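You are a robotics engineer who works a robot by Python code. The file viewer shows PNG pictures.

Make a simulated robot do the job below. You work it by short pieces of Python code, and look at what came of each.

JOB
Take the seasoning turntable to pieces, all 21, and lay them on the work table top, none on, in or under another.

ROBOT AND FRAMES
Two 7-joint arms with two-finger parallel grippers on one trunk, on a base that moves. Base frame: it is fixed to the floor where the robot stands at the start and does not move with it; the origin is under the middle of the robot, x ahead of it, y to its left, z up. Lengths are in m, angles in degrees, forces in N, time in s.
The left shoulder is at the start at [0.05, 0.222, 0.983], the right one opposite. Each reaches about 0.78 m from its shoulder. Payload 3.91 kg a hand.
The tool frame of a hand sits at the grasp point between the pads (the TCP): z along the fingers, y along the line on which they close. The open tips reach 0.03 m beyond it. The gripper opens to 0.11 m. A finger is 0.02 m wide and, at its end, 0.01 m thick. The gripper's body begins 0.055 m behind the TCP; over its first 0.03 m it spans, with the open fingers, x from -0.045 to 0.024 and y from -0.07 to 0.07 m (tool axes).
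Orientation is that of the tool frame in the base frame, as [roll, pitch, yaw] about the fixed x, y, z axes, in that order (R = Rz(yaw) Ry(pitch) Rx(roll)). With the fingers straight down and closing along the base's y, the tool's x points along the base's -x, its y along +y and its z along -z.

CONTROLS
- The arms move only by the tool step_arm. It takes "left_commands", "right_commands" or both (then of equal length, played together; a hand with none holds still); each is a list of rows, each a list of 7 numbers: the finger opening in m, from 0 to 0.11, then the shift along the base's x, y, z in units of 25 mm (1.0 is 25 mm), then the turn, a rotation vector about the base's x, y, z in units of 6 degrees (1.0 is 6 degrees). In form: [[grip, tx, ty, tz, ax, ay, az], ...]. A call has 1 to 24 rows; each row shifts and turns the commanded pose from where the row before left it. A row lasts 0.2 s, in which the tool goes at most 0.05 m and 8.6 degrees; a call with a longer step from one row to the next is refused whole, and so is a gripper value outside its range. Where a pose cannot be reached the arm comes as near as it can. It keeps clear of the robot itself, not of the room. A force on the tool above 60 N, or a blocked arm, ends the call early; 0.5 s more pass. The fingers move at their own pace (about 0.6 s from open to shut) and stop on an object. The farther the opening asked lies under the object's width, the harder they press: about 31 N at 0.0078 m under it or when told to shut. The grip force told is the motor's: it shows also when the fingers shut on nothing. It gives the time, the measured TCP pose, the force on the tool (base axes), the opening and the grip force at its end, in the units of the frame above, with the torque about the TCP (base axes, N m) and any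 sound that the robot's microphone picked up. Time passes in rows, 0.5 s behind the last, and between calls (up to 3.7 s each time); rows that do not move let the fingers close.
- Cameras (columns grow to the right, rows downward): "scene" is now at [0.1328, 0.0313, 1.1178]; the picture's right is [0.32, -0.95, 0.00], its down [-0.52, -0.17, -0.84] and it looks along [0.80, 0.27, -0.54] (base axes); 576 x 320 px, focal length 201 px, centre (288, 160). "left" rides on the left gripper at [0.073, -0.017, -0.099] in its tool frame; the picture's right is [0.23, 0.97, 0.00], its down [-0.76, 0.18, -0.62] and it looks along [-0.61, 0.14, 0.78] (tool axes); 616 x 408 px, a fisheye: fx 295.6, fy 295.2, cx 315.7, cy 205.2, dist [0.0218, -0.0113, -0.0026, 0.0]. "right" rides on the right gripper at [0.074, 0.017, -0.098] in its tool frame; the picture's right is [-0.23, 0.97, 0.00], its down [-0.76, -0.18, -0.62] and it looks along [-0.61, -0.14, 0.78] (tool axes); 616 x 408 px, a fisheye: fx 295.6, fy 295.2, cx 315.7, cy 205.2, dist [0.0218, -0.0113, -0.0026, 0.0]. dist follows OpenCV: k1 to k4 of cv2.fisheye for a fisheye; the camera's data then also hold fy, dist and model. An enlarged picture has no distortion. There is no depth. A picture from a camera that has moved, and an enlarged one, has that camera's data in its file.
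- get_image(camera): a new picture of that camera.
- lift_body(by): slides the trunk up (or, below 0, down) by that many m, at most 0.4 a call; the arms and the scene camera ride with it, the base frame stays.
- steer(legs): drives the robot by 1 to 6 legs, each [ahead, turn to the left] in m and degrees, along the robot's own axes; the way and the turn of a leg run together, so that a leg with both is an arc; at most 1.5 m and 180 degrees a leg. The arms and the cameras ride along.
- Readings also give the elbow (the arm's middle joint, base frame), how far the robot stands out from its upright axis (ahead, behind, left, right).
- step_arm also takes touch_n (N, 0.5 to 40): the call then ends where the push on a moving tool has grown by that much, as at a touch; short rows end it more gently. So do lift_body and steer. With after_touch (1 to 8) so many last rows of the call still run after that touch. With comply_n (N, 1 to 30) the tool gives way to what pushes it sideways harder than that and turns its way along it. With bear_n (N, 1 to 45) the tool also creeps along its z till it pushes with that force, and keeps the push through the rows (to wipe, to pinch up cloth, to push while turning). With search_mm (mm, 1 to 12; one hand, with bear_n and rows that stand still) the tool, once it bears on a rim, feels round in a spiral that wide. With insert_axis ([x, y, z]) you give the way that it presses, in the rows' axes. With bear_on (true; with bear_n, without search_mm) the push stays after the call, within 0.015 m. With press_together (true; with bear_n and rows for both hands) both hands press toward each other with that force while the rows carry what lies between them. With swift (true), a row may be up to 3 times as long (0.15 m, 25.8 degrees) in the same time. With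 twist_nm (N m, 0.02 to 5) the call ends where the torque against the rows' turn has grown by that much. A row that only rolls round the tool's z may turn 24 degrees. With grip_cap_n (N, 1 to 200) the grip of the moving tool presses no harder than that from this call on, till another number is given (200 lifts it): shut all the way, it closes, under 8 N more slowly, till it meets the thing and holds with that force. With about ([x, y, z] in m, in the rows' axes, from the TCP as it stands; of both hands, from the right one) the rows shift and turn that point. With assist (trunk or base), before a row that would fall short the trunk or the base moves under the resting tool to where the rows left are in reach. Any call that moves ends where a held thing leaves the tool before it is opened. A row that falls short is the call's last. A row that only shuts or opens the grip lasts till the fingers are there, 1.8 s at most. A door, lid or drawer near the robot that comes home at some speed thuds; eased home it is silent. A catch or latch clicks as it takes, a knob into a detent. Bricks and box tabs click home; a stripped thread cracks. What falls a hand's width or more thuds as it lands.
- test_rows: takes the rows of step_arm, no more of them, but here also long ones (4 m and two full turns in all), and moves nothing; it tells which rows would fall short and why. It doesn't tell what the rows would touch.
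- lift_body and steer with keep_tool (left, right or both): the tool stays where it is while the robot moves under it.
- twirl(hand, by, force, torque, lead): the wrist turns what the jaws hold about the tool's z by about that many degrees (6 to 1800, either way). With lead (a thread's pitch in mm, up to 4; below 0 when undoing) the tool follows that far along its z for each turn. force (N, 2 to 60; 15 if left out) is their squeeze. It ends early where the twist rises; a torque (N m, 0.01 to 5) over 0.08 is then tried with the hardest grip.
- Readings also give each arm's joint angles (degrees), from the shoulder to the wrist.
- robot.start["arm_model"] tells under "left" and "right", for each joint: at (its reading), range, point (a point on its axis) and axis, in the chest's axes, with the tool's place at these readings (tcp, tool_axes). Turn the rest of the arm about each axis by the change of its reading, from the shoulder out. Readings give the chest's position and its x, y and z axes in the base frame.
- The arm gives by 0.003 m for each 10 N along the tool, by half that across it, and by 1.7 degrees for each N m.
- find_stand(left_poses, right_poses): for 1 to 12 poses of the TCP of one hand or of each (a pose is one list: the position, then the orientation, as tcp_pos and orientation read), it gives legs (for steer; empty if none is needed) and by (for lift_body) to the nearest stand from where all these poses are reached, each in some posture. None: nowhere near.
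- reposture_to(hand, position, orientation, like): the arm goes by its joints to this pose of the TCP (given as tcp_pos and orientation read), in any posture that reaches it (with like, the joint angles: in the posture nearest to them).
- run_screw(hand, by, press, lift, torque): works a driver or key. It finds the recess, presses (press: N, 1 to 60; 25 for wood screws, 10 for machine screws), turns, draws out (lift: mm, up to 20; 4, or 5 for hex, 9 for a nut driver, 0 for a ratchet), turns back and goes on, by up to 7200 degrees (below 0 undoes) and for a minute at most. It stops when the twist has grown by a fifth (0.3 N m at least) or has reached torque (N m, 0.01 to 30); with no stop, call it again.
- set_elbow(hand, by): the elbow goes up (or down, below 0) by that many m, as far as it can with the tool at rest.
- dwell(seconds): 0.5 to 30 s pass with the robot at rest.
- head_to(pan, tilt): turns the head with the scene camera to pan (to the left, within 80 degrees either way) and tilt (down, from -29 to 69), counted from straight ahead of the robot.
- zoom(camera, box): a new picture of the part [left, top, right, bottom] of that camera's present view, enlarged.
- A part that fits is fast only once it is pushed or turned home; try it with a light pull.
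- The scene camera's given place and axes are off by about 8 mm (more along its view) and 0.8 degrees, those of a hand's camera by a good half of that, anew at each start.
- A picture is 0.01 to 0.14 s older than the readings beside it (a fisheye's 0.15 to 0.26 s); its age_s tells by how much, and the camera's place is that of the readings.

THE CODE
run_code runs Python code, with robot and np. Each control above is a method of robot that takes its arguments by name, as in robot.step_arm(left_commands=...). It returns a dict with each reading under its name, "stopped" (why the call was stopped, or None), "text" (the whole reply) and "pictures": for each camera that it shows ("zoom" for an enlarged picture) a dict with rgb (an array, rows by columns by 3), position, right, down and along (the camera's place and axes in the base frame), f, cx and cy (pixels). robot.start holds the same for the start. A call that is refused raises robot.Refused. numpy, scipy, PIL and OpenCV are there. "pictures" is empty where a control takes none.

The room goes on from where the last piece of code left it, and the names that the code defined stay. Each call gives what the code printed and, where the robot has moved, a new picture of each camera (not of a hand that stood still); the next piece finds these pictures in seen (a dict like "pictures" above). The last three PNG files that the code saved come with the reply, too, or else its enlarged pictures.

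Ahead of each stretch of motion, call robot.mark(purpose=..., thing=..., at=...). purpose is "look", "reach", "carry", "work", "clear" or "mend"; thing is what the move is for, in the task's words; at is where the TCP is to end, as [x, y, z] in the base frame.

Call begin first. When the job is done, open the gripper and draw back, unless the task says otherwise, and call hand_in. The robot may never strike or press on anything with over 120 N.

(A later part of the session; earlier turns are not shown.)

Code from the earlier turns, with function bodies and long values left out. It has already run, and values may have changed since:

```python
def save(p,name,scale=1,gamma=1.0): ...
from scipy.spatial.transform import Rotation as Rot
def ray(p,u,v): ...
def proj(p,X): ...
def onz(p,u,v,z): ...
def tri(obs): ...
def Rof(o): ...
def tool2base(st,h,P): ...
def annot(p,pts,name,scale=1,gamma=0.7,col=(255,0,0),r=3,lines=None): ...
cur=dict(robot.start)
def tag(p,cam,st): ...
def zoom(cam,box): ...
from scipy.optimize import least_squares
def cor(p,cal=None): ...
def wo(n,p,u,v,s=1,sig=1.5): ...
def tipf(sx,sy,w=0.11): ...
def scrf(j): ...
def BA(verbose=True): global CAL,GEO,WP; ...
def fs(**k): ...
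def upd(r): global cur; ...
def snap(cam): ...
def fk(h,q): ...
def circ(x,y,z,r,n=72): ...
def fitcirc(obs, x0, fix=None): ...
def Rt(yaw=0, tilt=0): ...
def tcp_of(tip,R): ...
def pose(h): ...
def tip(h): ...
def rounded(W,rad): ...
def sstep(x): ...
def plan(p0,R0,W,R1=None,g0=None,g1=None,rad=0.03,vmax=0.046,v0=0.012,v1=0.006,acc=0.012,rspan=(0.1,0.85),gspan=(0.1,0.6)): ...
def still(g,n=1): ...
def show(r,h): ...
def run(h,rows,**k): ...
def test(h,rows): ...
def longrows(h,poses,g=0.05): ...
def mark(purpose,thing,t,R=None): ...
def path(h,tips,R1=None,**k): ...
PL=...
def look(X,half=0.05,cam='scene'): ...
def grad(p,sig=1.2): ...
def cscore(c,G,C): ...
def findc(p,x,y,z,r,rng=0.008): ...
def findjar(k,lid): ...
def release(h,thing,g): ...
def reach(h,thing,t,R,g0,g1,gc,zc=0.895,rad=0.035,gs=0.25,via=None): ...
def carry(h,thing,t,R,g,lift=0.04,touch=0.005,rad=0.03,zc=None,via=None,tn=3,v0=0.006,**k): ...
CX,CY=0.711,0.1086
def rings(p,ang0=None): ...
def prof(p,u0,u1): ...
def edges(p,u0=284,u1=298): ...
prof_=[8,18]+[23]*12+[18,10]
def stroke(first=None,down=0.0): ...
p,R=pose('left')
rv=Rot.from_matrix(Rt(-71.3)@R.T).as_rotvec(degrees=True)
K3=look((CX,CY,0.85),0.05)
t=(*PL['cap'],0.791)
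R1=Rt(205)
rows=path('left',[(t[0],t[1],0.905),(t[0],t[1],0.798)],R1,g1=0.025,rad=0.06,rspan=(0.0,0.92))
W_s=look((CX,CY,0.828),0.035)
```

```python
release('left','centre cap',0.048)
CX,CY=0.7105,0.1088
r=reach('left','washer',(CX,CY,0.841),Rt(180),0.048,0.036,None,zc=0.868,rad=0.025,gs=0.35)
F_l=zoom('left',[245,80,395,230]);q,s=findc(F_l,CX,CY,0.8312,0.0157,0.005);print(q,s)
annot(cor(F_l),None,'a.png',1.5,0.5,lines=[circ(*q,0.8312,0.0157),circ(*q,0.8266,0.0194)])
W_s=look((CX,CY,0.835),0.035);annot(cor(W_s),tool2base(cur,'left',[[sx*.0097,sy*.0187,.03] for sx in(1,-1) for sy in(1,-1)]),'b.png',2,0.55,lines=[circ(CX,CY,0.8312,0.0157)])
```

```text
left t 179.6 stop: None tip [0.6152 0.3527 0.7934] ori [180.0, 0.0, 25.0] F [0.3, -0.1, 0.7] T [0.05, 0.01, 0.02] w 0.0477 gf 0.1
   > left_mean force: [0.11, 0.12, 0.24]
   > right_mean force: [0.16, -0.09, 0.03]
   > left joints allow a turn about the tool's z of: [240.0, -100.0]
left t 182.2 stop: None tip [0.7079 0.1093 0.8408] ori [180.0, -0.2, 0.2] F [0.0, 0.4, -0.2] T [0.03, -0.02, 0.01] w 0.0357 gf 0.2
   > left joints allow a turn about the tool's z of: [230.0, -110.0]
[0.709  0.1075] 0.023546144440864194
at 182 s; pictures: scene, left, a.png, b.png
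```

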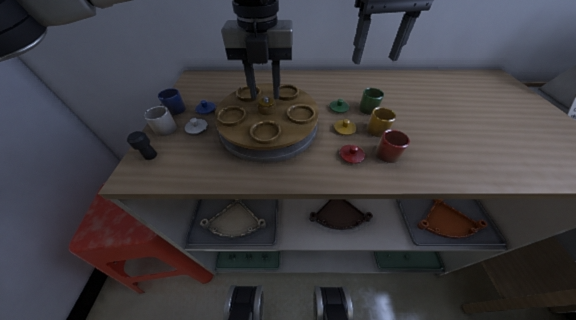

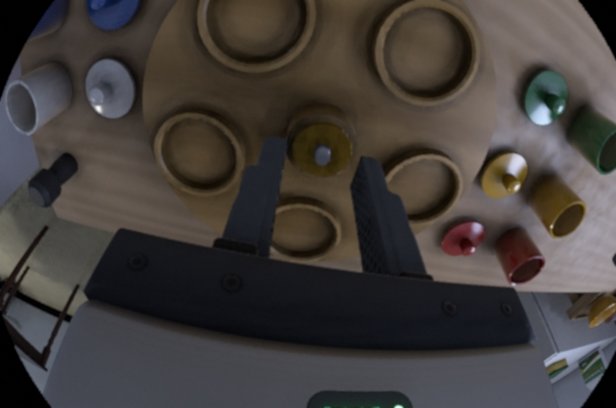

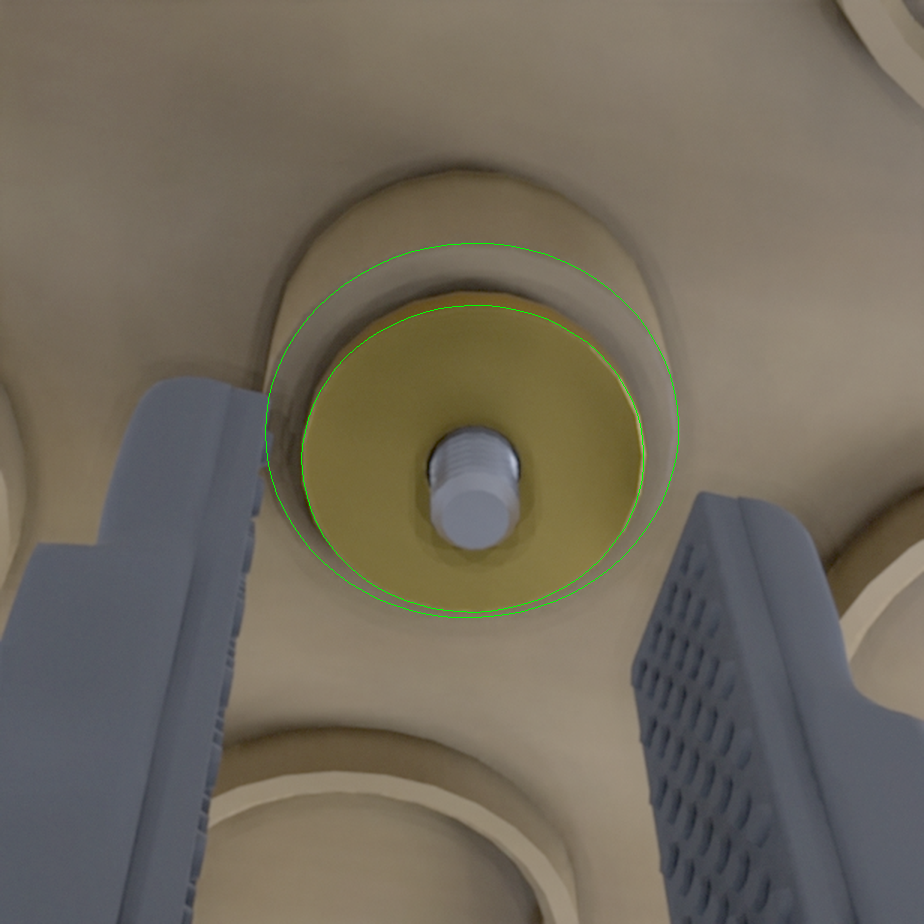

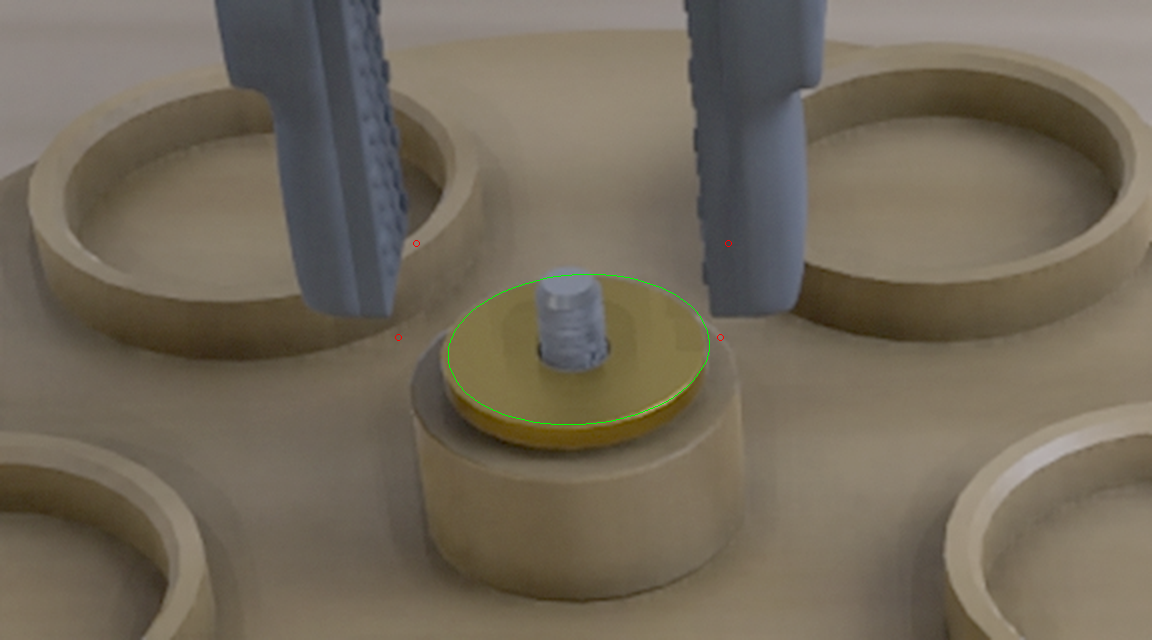

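```python
mark('reach','washer',(CX,CY,0.830),Rt(180))
rows=[[0.036,0.0015/.025,-0.0012/.025,-0.003/.025,0,0,0],[0.036,0,0,-0.003/.025,0,0,0]]+[[0.036,0,0,-0.0013/.025,0,0,0]]*7
r=run('left',rows,touch_n=2.5)
W_s=look((CX,CY,0.835),0.035);save(W_s,'b.png',2,0.55)
F_l=zoom('left',[255,95,385,225]);save(F_l,'a.png',1.3,0.5)
```

```text
left t 184.5 stop: None tip [0.7113 0.1096 0.8268] ori [180.0, -0.2, 0.1] F [-0.2, 0.1, -0.6] T [0.03, 0.0, 0.0] w 0.0357 gf 0.0
   > left joints allow a turn about the tool's z of: [230.0, -110.0]
at 185 s; pictures: scene, left, b.png, a.png
```

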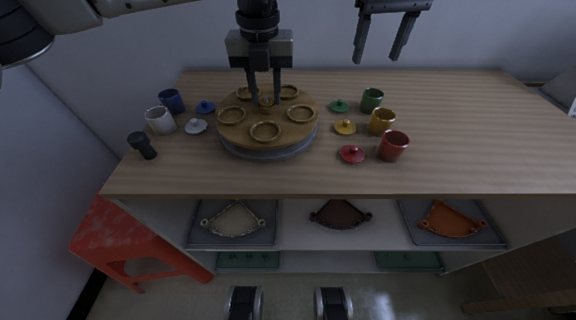

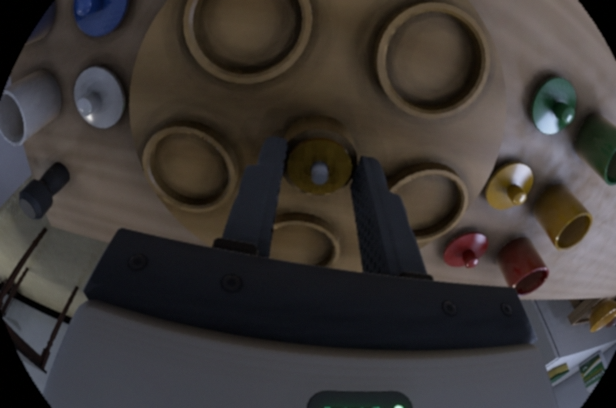

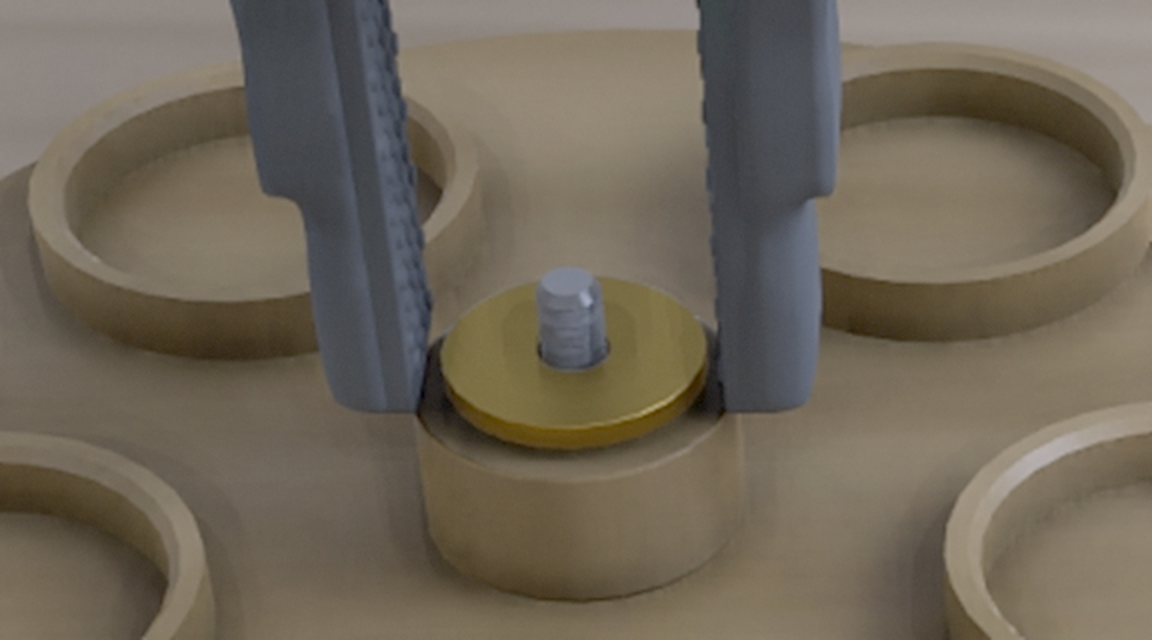

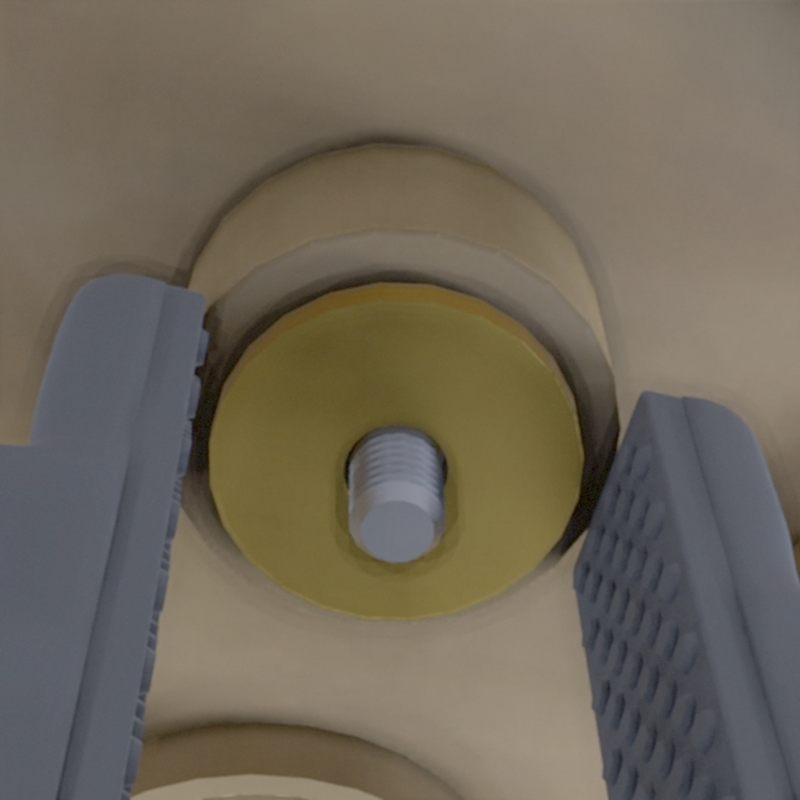

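```python
q,s=findc(F_l,CX,CY,0.8312,0.0157,0.005);qs,s2=findc(W_s,CX,CY,0.8312,0.0157,0.004);print(q,qs,tip('left'))
cs=cor(W_s);ch=cor(F_l)
def relfit():
    # washer centre in the scene frame at z=.8312; d = true hand - reading
    Wc=np.array([*qs,0.8312]);uv=proj(ch,np.array([*q,0.8312]))[0]
    def res(d):
        c=dict(ch);c['position']=ch['position']+d
        r=list((proj(c,Wc)[0]-uv)/3)
        P=tool2base(cur,'left',[[-.0097,sy*(.01785+.0007),.03] for sy in(-1,1)])+d
        P=P[np.argsort(-P[:,1])]
        r+=list(((proj(cs,P)-np.array([[416,411],[724,411]])/2)/1).ravel())
        return np.array(r)
    s=least_squares(res,np.zeros(3),x_scale=.001);print(s.x,s.fun,'tip rel washer top',tip('left')+s.x-Wc)
relfit()
```

```text
[0.7093 0.11  ] [0.71   0.1093] [0.7113 0.1096 0.8268]
[ 0.0012 -0.0001  0.0009] [ 1.473   0.1599  0.1627 -0.1393  0.8943 -0.0307] tip rel washer top [ 0.0025  0.0002 -0.0035]
at 185 s; pictures: none, as the robot has not moved
```

```python
r=run('left',still(0.025,3))
assert 0.028<r['left_gripper_width']<0.034
mark('carry','washer',tip('left')+[0,0,0.024],Rt(180))
r=run('left',[[0.025,0,0,d/25,0,0,0] for d in(2,3,4,5,5,5)],touch_n=6)
W_s=look((CX,CY,0.84),0.04);save(W_s,'b.png',2,0.55)
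F_l=zoom('left',[255,80,385,225]);save(F_l,'a.png',1.3,0.5)
```

```text
left t 185.5 stop: None tip [0.7111 0.1097 0.8266] ori [180.0, -0.3, 0.2] F [-0.4, 0.7, -0.1] T [-0.01, -0.01, 0.03] w 0.0289 gf 15.1
   > left_mean force: [0.36, -0.06, -0.02]
   > right_mean force: [-0.04, -0.17, 0.3]
   > left joints allow a turn about the tool's z of: [230.0, -110.0]
left t 187.1 stop: None tip [0.7121 0.1087 0.849 ] ori [180.0, -0.2, 0.1] F [0.2, 0.7, -0.5] T [0.0, 0.01, 0.04] w 0.0289 gf 15.4
   > left joints allow a turn about the tool's z of: [230.0, -110.0]
at 187 s; pictures: scene, left, b.png, a.png
```

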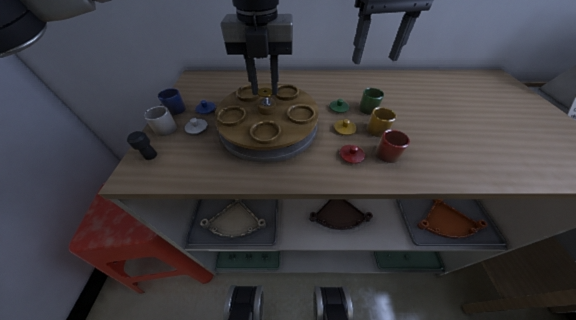

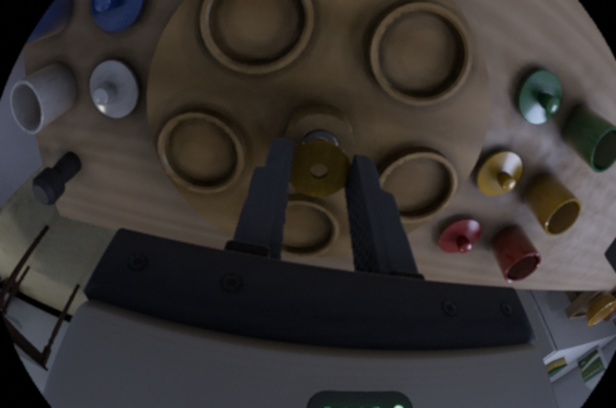

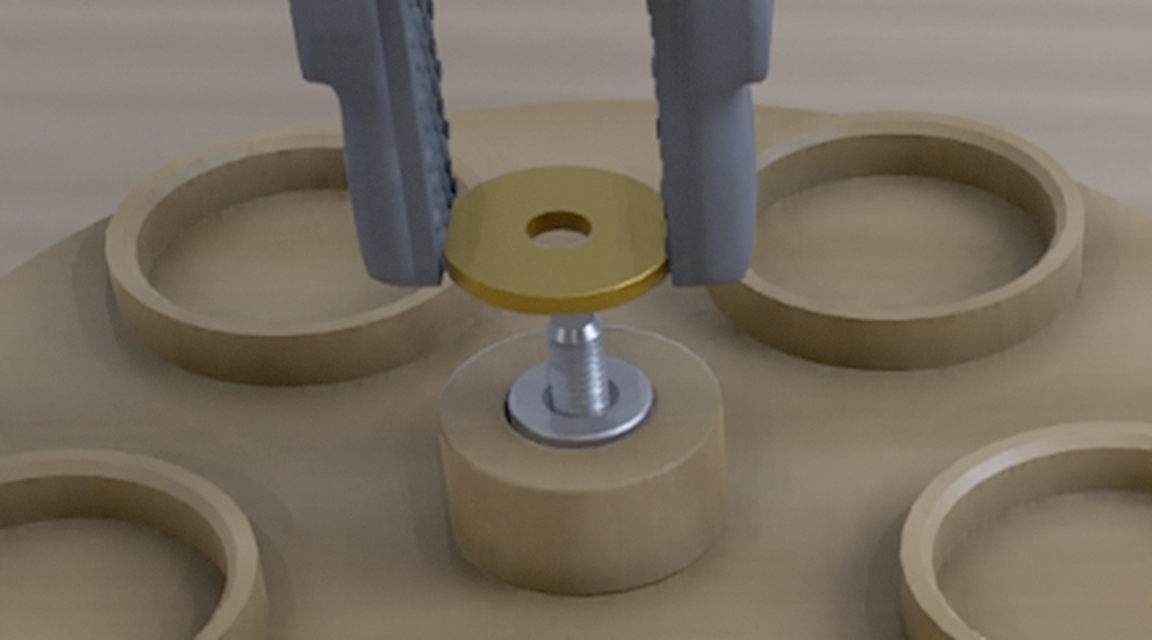

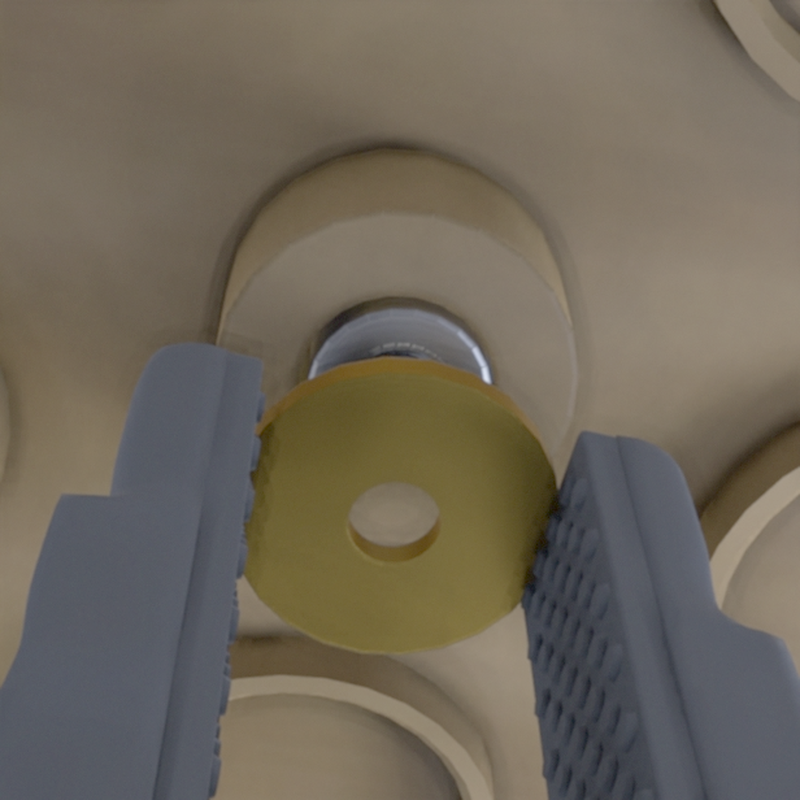

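```python
PL['washer']=(0.62,0.283);t=(*PL['washer'],0.759);R1=Rt(115)
mark('carry','washer',t,R1)
rows=path('left',[(t[0],t[1],0.856),(t[0],t[1],0.766)],R1,g1=0.025,rad=0.045,rspan=(0.0,0.92))
print(len(rows),test('left',rows))
r=run('left',rows)
r=run('left',[[0.025,0,0,-0.0018/0.025,0,0,0]]*7,touch_n=2.5)
save(look(tip('left'),0.05),'a.png',1.5,0.6)
H_s=look((CX,CY,0.82),0.035);save(H_s,'b.png',2,0.55)
```

```text
12 every row is in reach
left t 189.9 stop: None tip [0.6181 0.2831 0.7661] ori [179.8, 0.2, -64.9] F [-0.5, -0.1, 0.0] T [0.01, 0.01, -0.04] w 0.0289 gf 15.2
   > left joints allow a turn about the tool's z of: [160.0, -180.0]
left t 191.6 stop: stopped in row 6 (left hand): the force on the tool changed by as much as was asked; the commanded pose now lies on the row's line, as far along as the tool got tip [0.6189 0.284  0.7601] ori [179.9, 0.2, -64.9] F [-0.6, -0.2, -0.5] T [0.03, -0.01, -0.02] w 0.0289 gf 15.8
   > left joints allow a turn about the tool's z of: [160.0, -180.0]
   > stopped in row 6 (left hand): the force on the tool changed by as much as was asked; the commanded pose now lies on the row's line, as far along as the tool got
at 192 s; pictures: scene, left, a.png, b.png
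```

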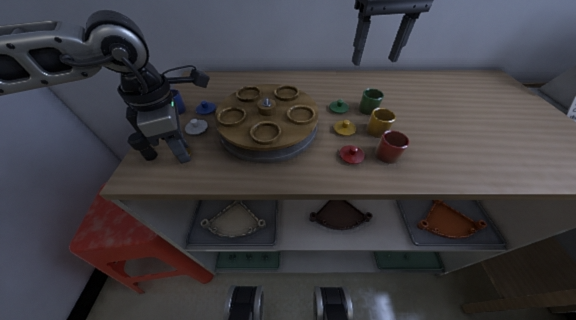

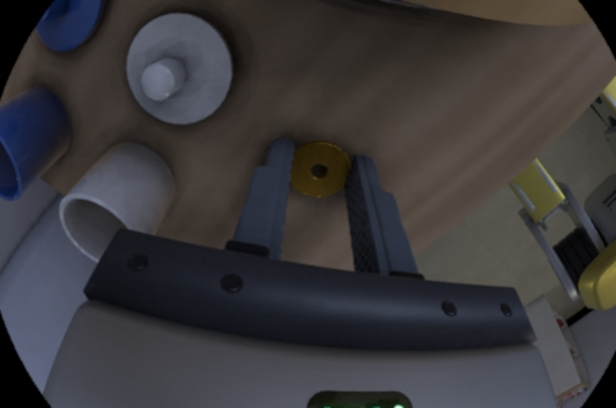

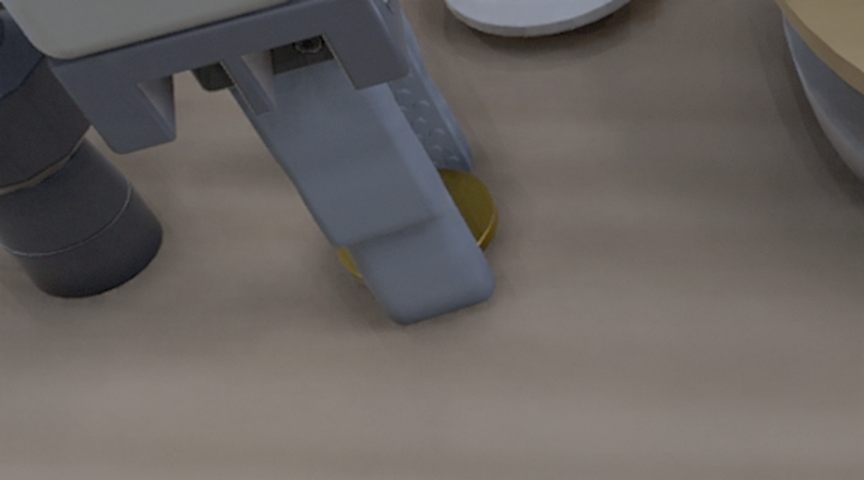

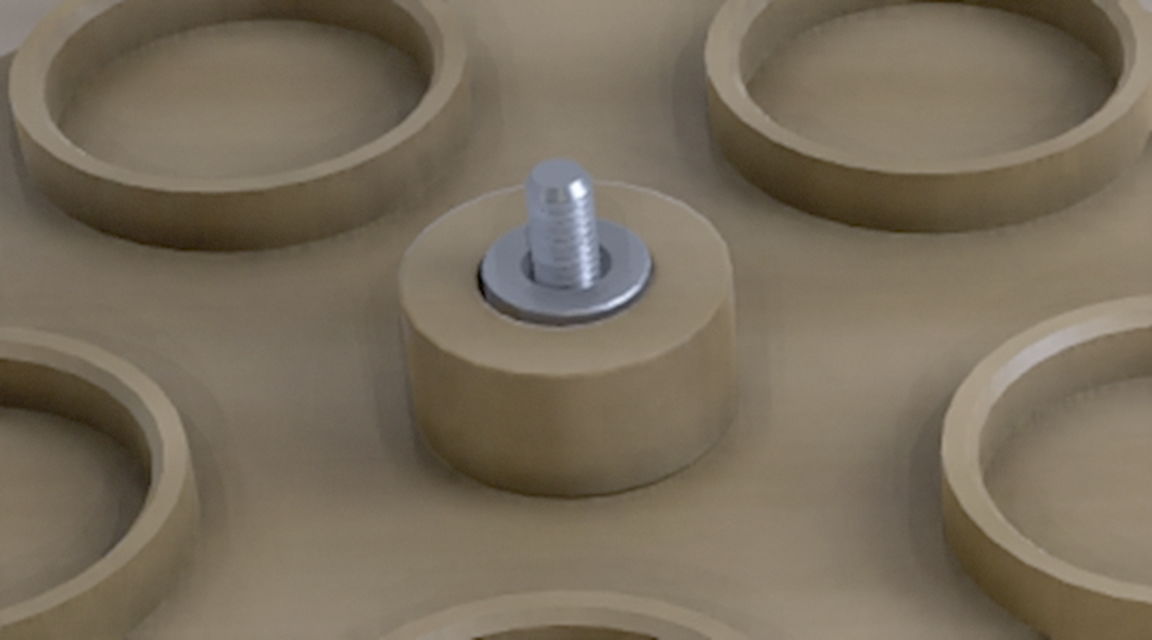

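```python
t0=tip('left');t=(0.635,0.32,0.89);mark('clear','washer',t,Rt(70))
r=run('left',still(0.045,1)+path('left',[(t0[0],t0[1],0.86),t],Rt(70),g1=0.045,rad=0.04,rspan=(0.2,1.0)))
print(test('right',longrows('right',[((CX,CY,.88),Rt(10)),((CX,CY,.811),Rt(10)),((CX,CY,.88),Rt(10)),((.68,-.2,.88),Rt(-10)),((.657,-.512,.88),Rt(-35)),((.657,-.512,.765),Rt(-35)),((.657,-.512,.88),Rt(-35))])))
t=(CX,CY,0.8115);mark('reach','platter',t,Rt(10))
r=run('right',path('right',[(CX,CY,0.885),t],Rt(10),g1=0.056,rad=0.04))
F_r=zoom('right',[225,75,385,235]);q,s=findc(F_r,CX,CY,0.8266,0.0192,0.005);print(q,s)
annot(cor(F_r),None,'a.png',1.4,0.55,lines=[circ(*q,0.8266,0.0192)])
save(look((CX,CY,0.82),0.045),'b.png',1.5,0.55)
```

```text
left t 194.5 stop: None tip [0.6357 0.3194 0.8903] ori [-179.7, -0.3, -110.2] F [-0.1, -0.2, -0.5] T [0.03, -0.02, 0.0] w 0.0451 gf 0.0
   > left joints allow a turn about the tool's z of: [110.0, -230.0]
every row is in reach
right t 196.8 stop: None tip [0.7101 0.1083 0.8096] ori [-179.8, 0.1, -170.0] F [-0.3, -1.1, 0.0] T [-0.01, 0.01, -0.03] w 0.0561 gf 0.1
   > right joints allow a turn about the tool's z of: [320.0, -40.0]
[0.7077 0.1088] 0.014676450558127751
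at 197 s; pictures: scene, right, left, a.png, b.png
```

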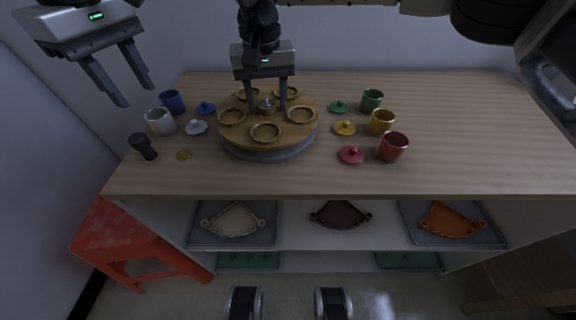

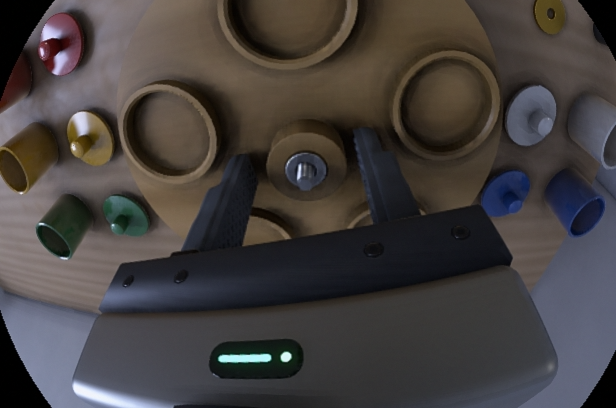

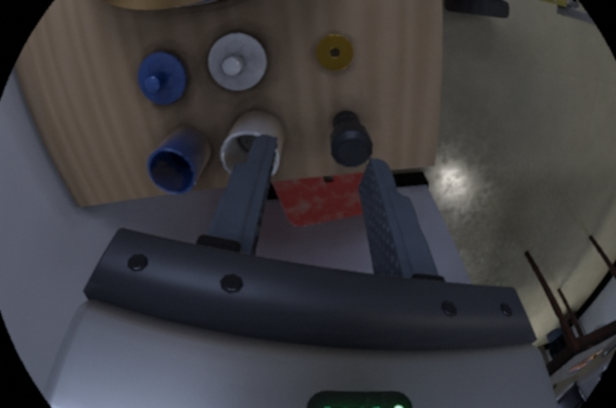

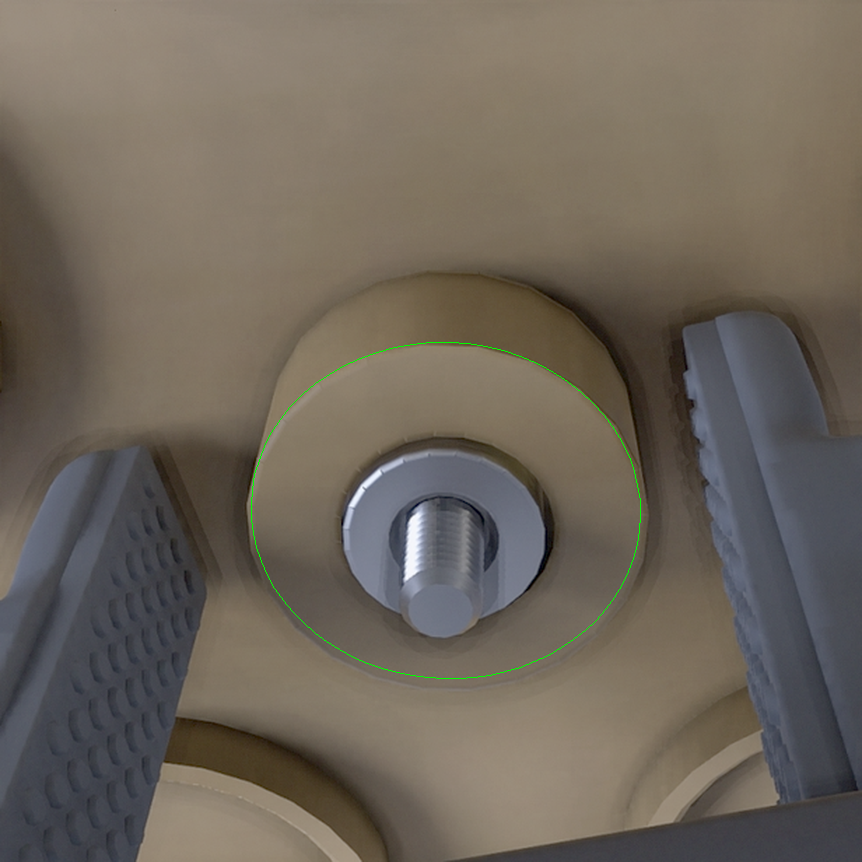

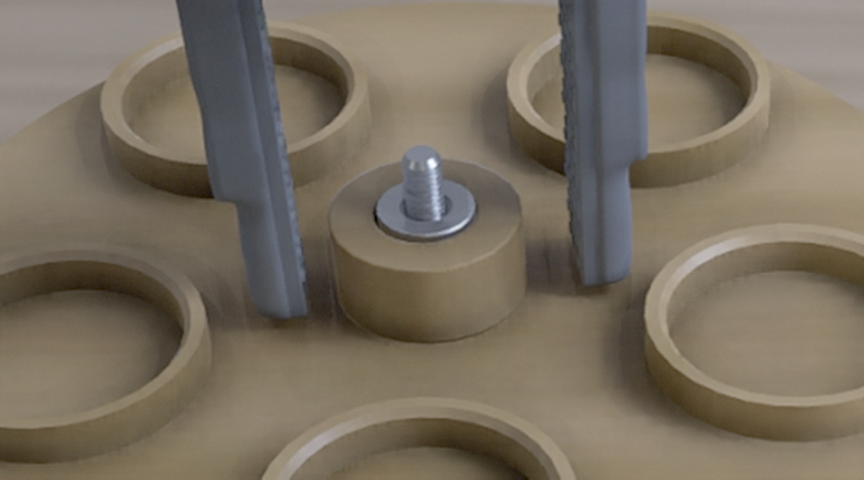

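```python
r=run('right',[[0.048,-0.001/.025,0.001/.025,0,0,0,0]]+still(0.028,3))
assert 0.035<r['right_gripper_width']<0.042
mark('carry','platter',tip('right')+[0,0,0.062],Rt(10))
r=run('right',[[0.028,0,0,d/25,0,0,0] for d in(2,)+(5,)*12],touch_n=10)
save(zoom('scene',[200,55,335,170]),'a.png',2,0.55)
save(zoom('right',[225,75,385,235]),'b.png',1.2,0.55)
```

```text
right t 198.1 stop: None tip [0.7104 0.1085 0.8095] ori [-179.8, 0.0, -170.0] F [0.1, 0.4, 0.6] T [0.02, -0.01, 0.02] w 0.0381 gf 30.6
   > left_mean force: [-0.08, -0.07, 0.04]
   > right_mean force: [0.04, -0.21, -0.26]
   > right joints allow a turn about the tool's z of: [320.0, -40.0]
right t 201.9 stop: None tip [0.7102 0.1086 0.8728] ori [-179.8, 0.1, -170.0] F [-0.2, 0.6, -3.0] T [-0.01, 0.02, 0.01] w 0.0381 gf 30.7
   > right joints allow a turn about the tool's z of: [320.0, -40.0]
at 202 s; pictures: scene, right, a.png, b.png
```

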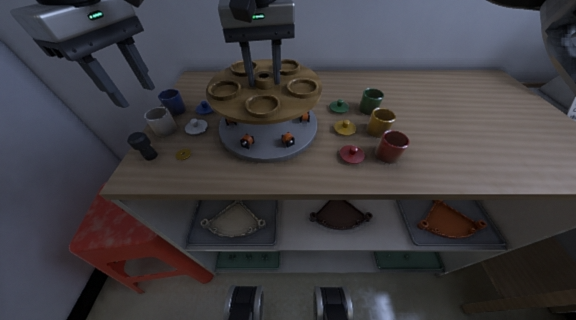

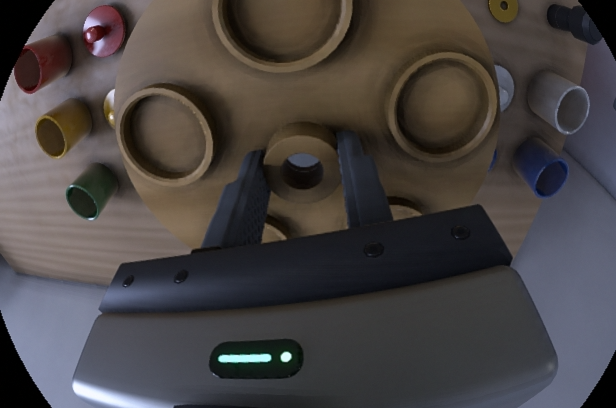

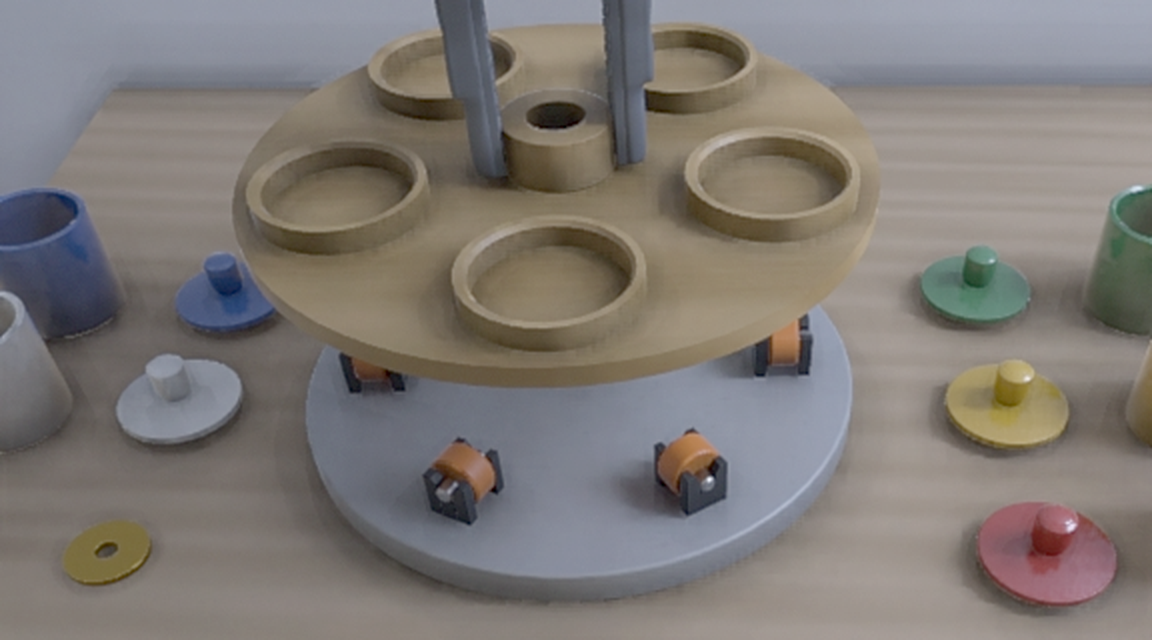

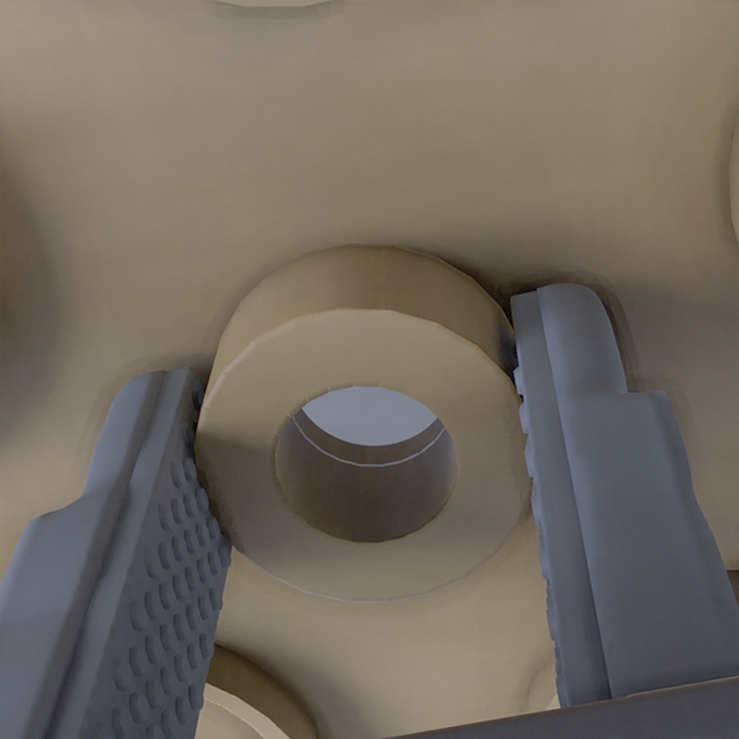

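```python
PL['platter']=(0.70,-0.455);t=(*PL['platter'],0.768);R1=Rt(-22)
mark('carry','platter',t,R1)
rows=path('right',[(t[0],t[1],0.878),(t[0],t[1],0.777)],R1,g1=0.028,rad=0.07,rspan=(0.05,0.85),v0=0.005,acc=0.008)
print(len(rows),test('right',rows))
r=run('right',rows)
assert not r['stopped']
r=run('right',[[0.028,0,0,-0.002/0.025,0,0,0]]*8,touch_n=5)
save(look(tip('right'),0.12),'a.png',1.5,0.6)
B1=zoom('scene',[212,85,324,165]);save(B1,'b.png',2.5,0.6)
```

```text
19 every row is in reach
right t 206.1 stop: None tip [ 0.6999 -0.454   0.777 ] ori [179.8, -0.3, 157.9] F [-0.5, -0.2, -3.0] T [0.0, -0.01, -0.02] w 0.0381 gf 31.1
   > right joints allow a turn about the tool's z of: [330.0, -10.0]
right t 208.0 stop: stopped in row 7 (right hand): the force on the tool changed by as much as was asked; the commanded pose now lies on the row's line, as far along as the tool got tip [ 0.7008 -0.4544  0.7706] ori [-180.0, -0.1, 157.7] F [0.4, -0.2, -1.5] T [-0.02, 0.01, 0.0] w 0.0381 gf 31.0
   > right joints allow a turn about the tool's z of: [330.0, -10.0]
   > stopped in row 7 (right hand): the force on the tool changed by as much as was asked; the commanded pose now lies on the row's line, as far along as the tool got
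at 208 s; pictures: scene, right, a.png, b.png
```

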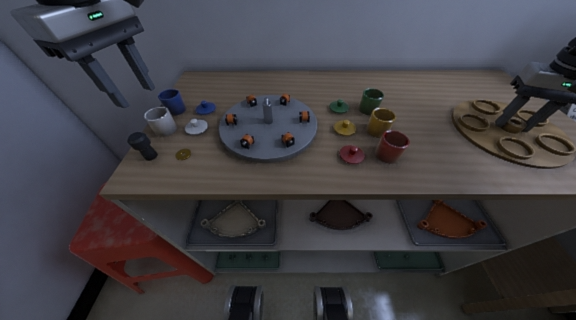

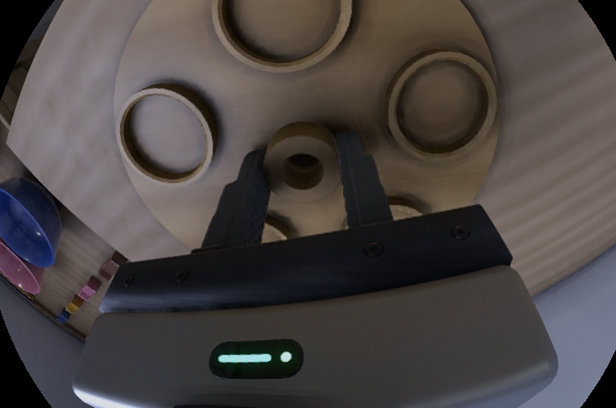

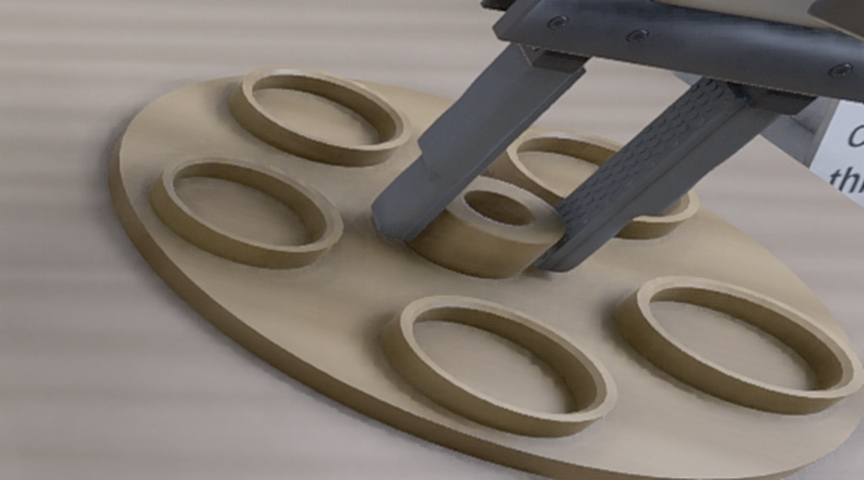

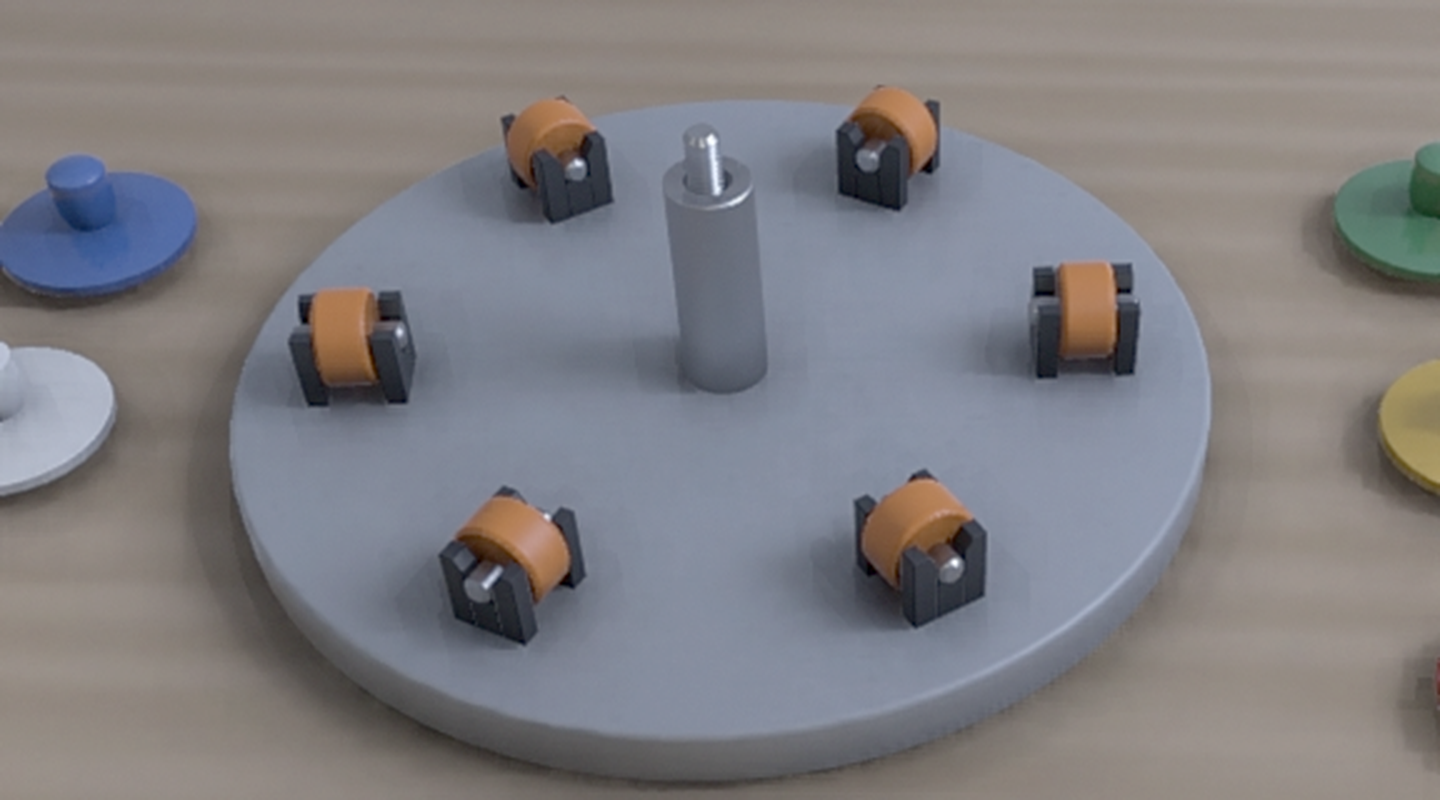

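```python
B2=zoom('scene',[228,118,308,160]);save(B2,'a.png',2.5,0.6)
B3=zoom('scene',[232,88,312,128]);save(B3,'b.png',2.5,0.6)
B4=look((0.711,0.109,0.78),0.09,'left');save(B4,'c.png',1.5,0.6)
```

```text
Traceback (most recent call last):
  File "code58", line 3, in <module>
    B4=look((0.711,0.109,0.78),0.09,'left');save(B4,'c.png',1.5,0.6)
  File "code22", line 7, in look
    return zoom(cam,b)
  File "code6", line 10, in zoom
    r=robot.zoom(camera=cam,box=[float(b) for b in box])
Refused: -13.353133066467905 is not a number from 0 to 408
at 208 s; pictures: a.png, b.png
```

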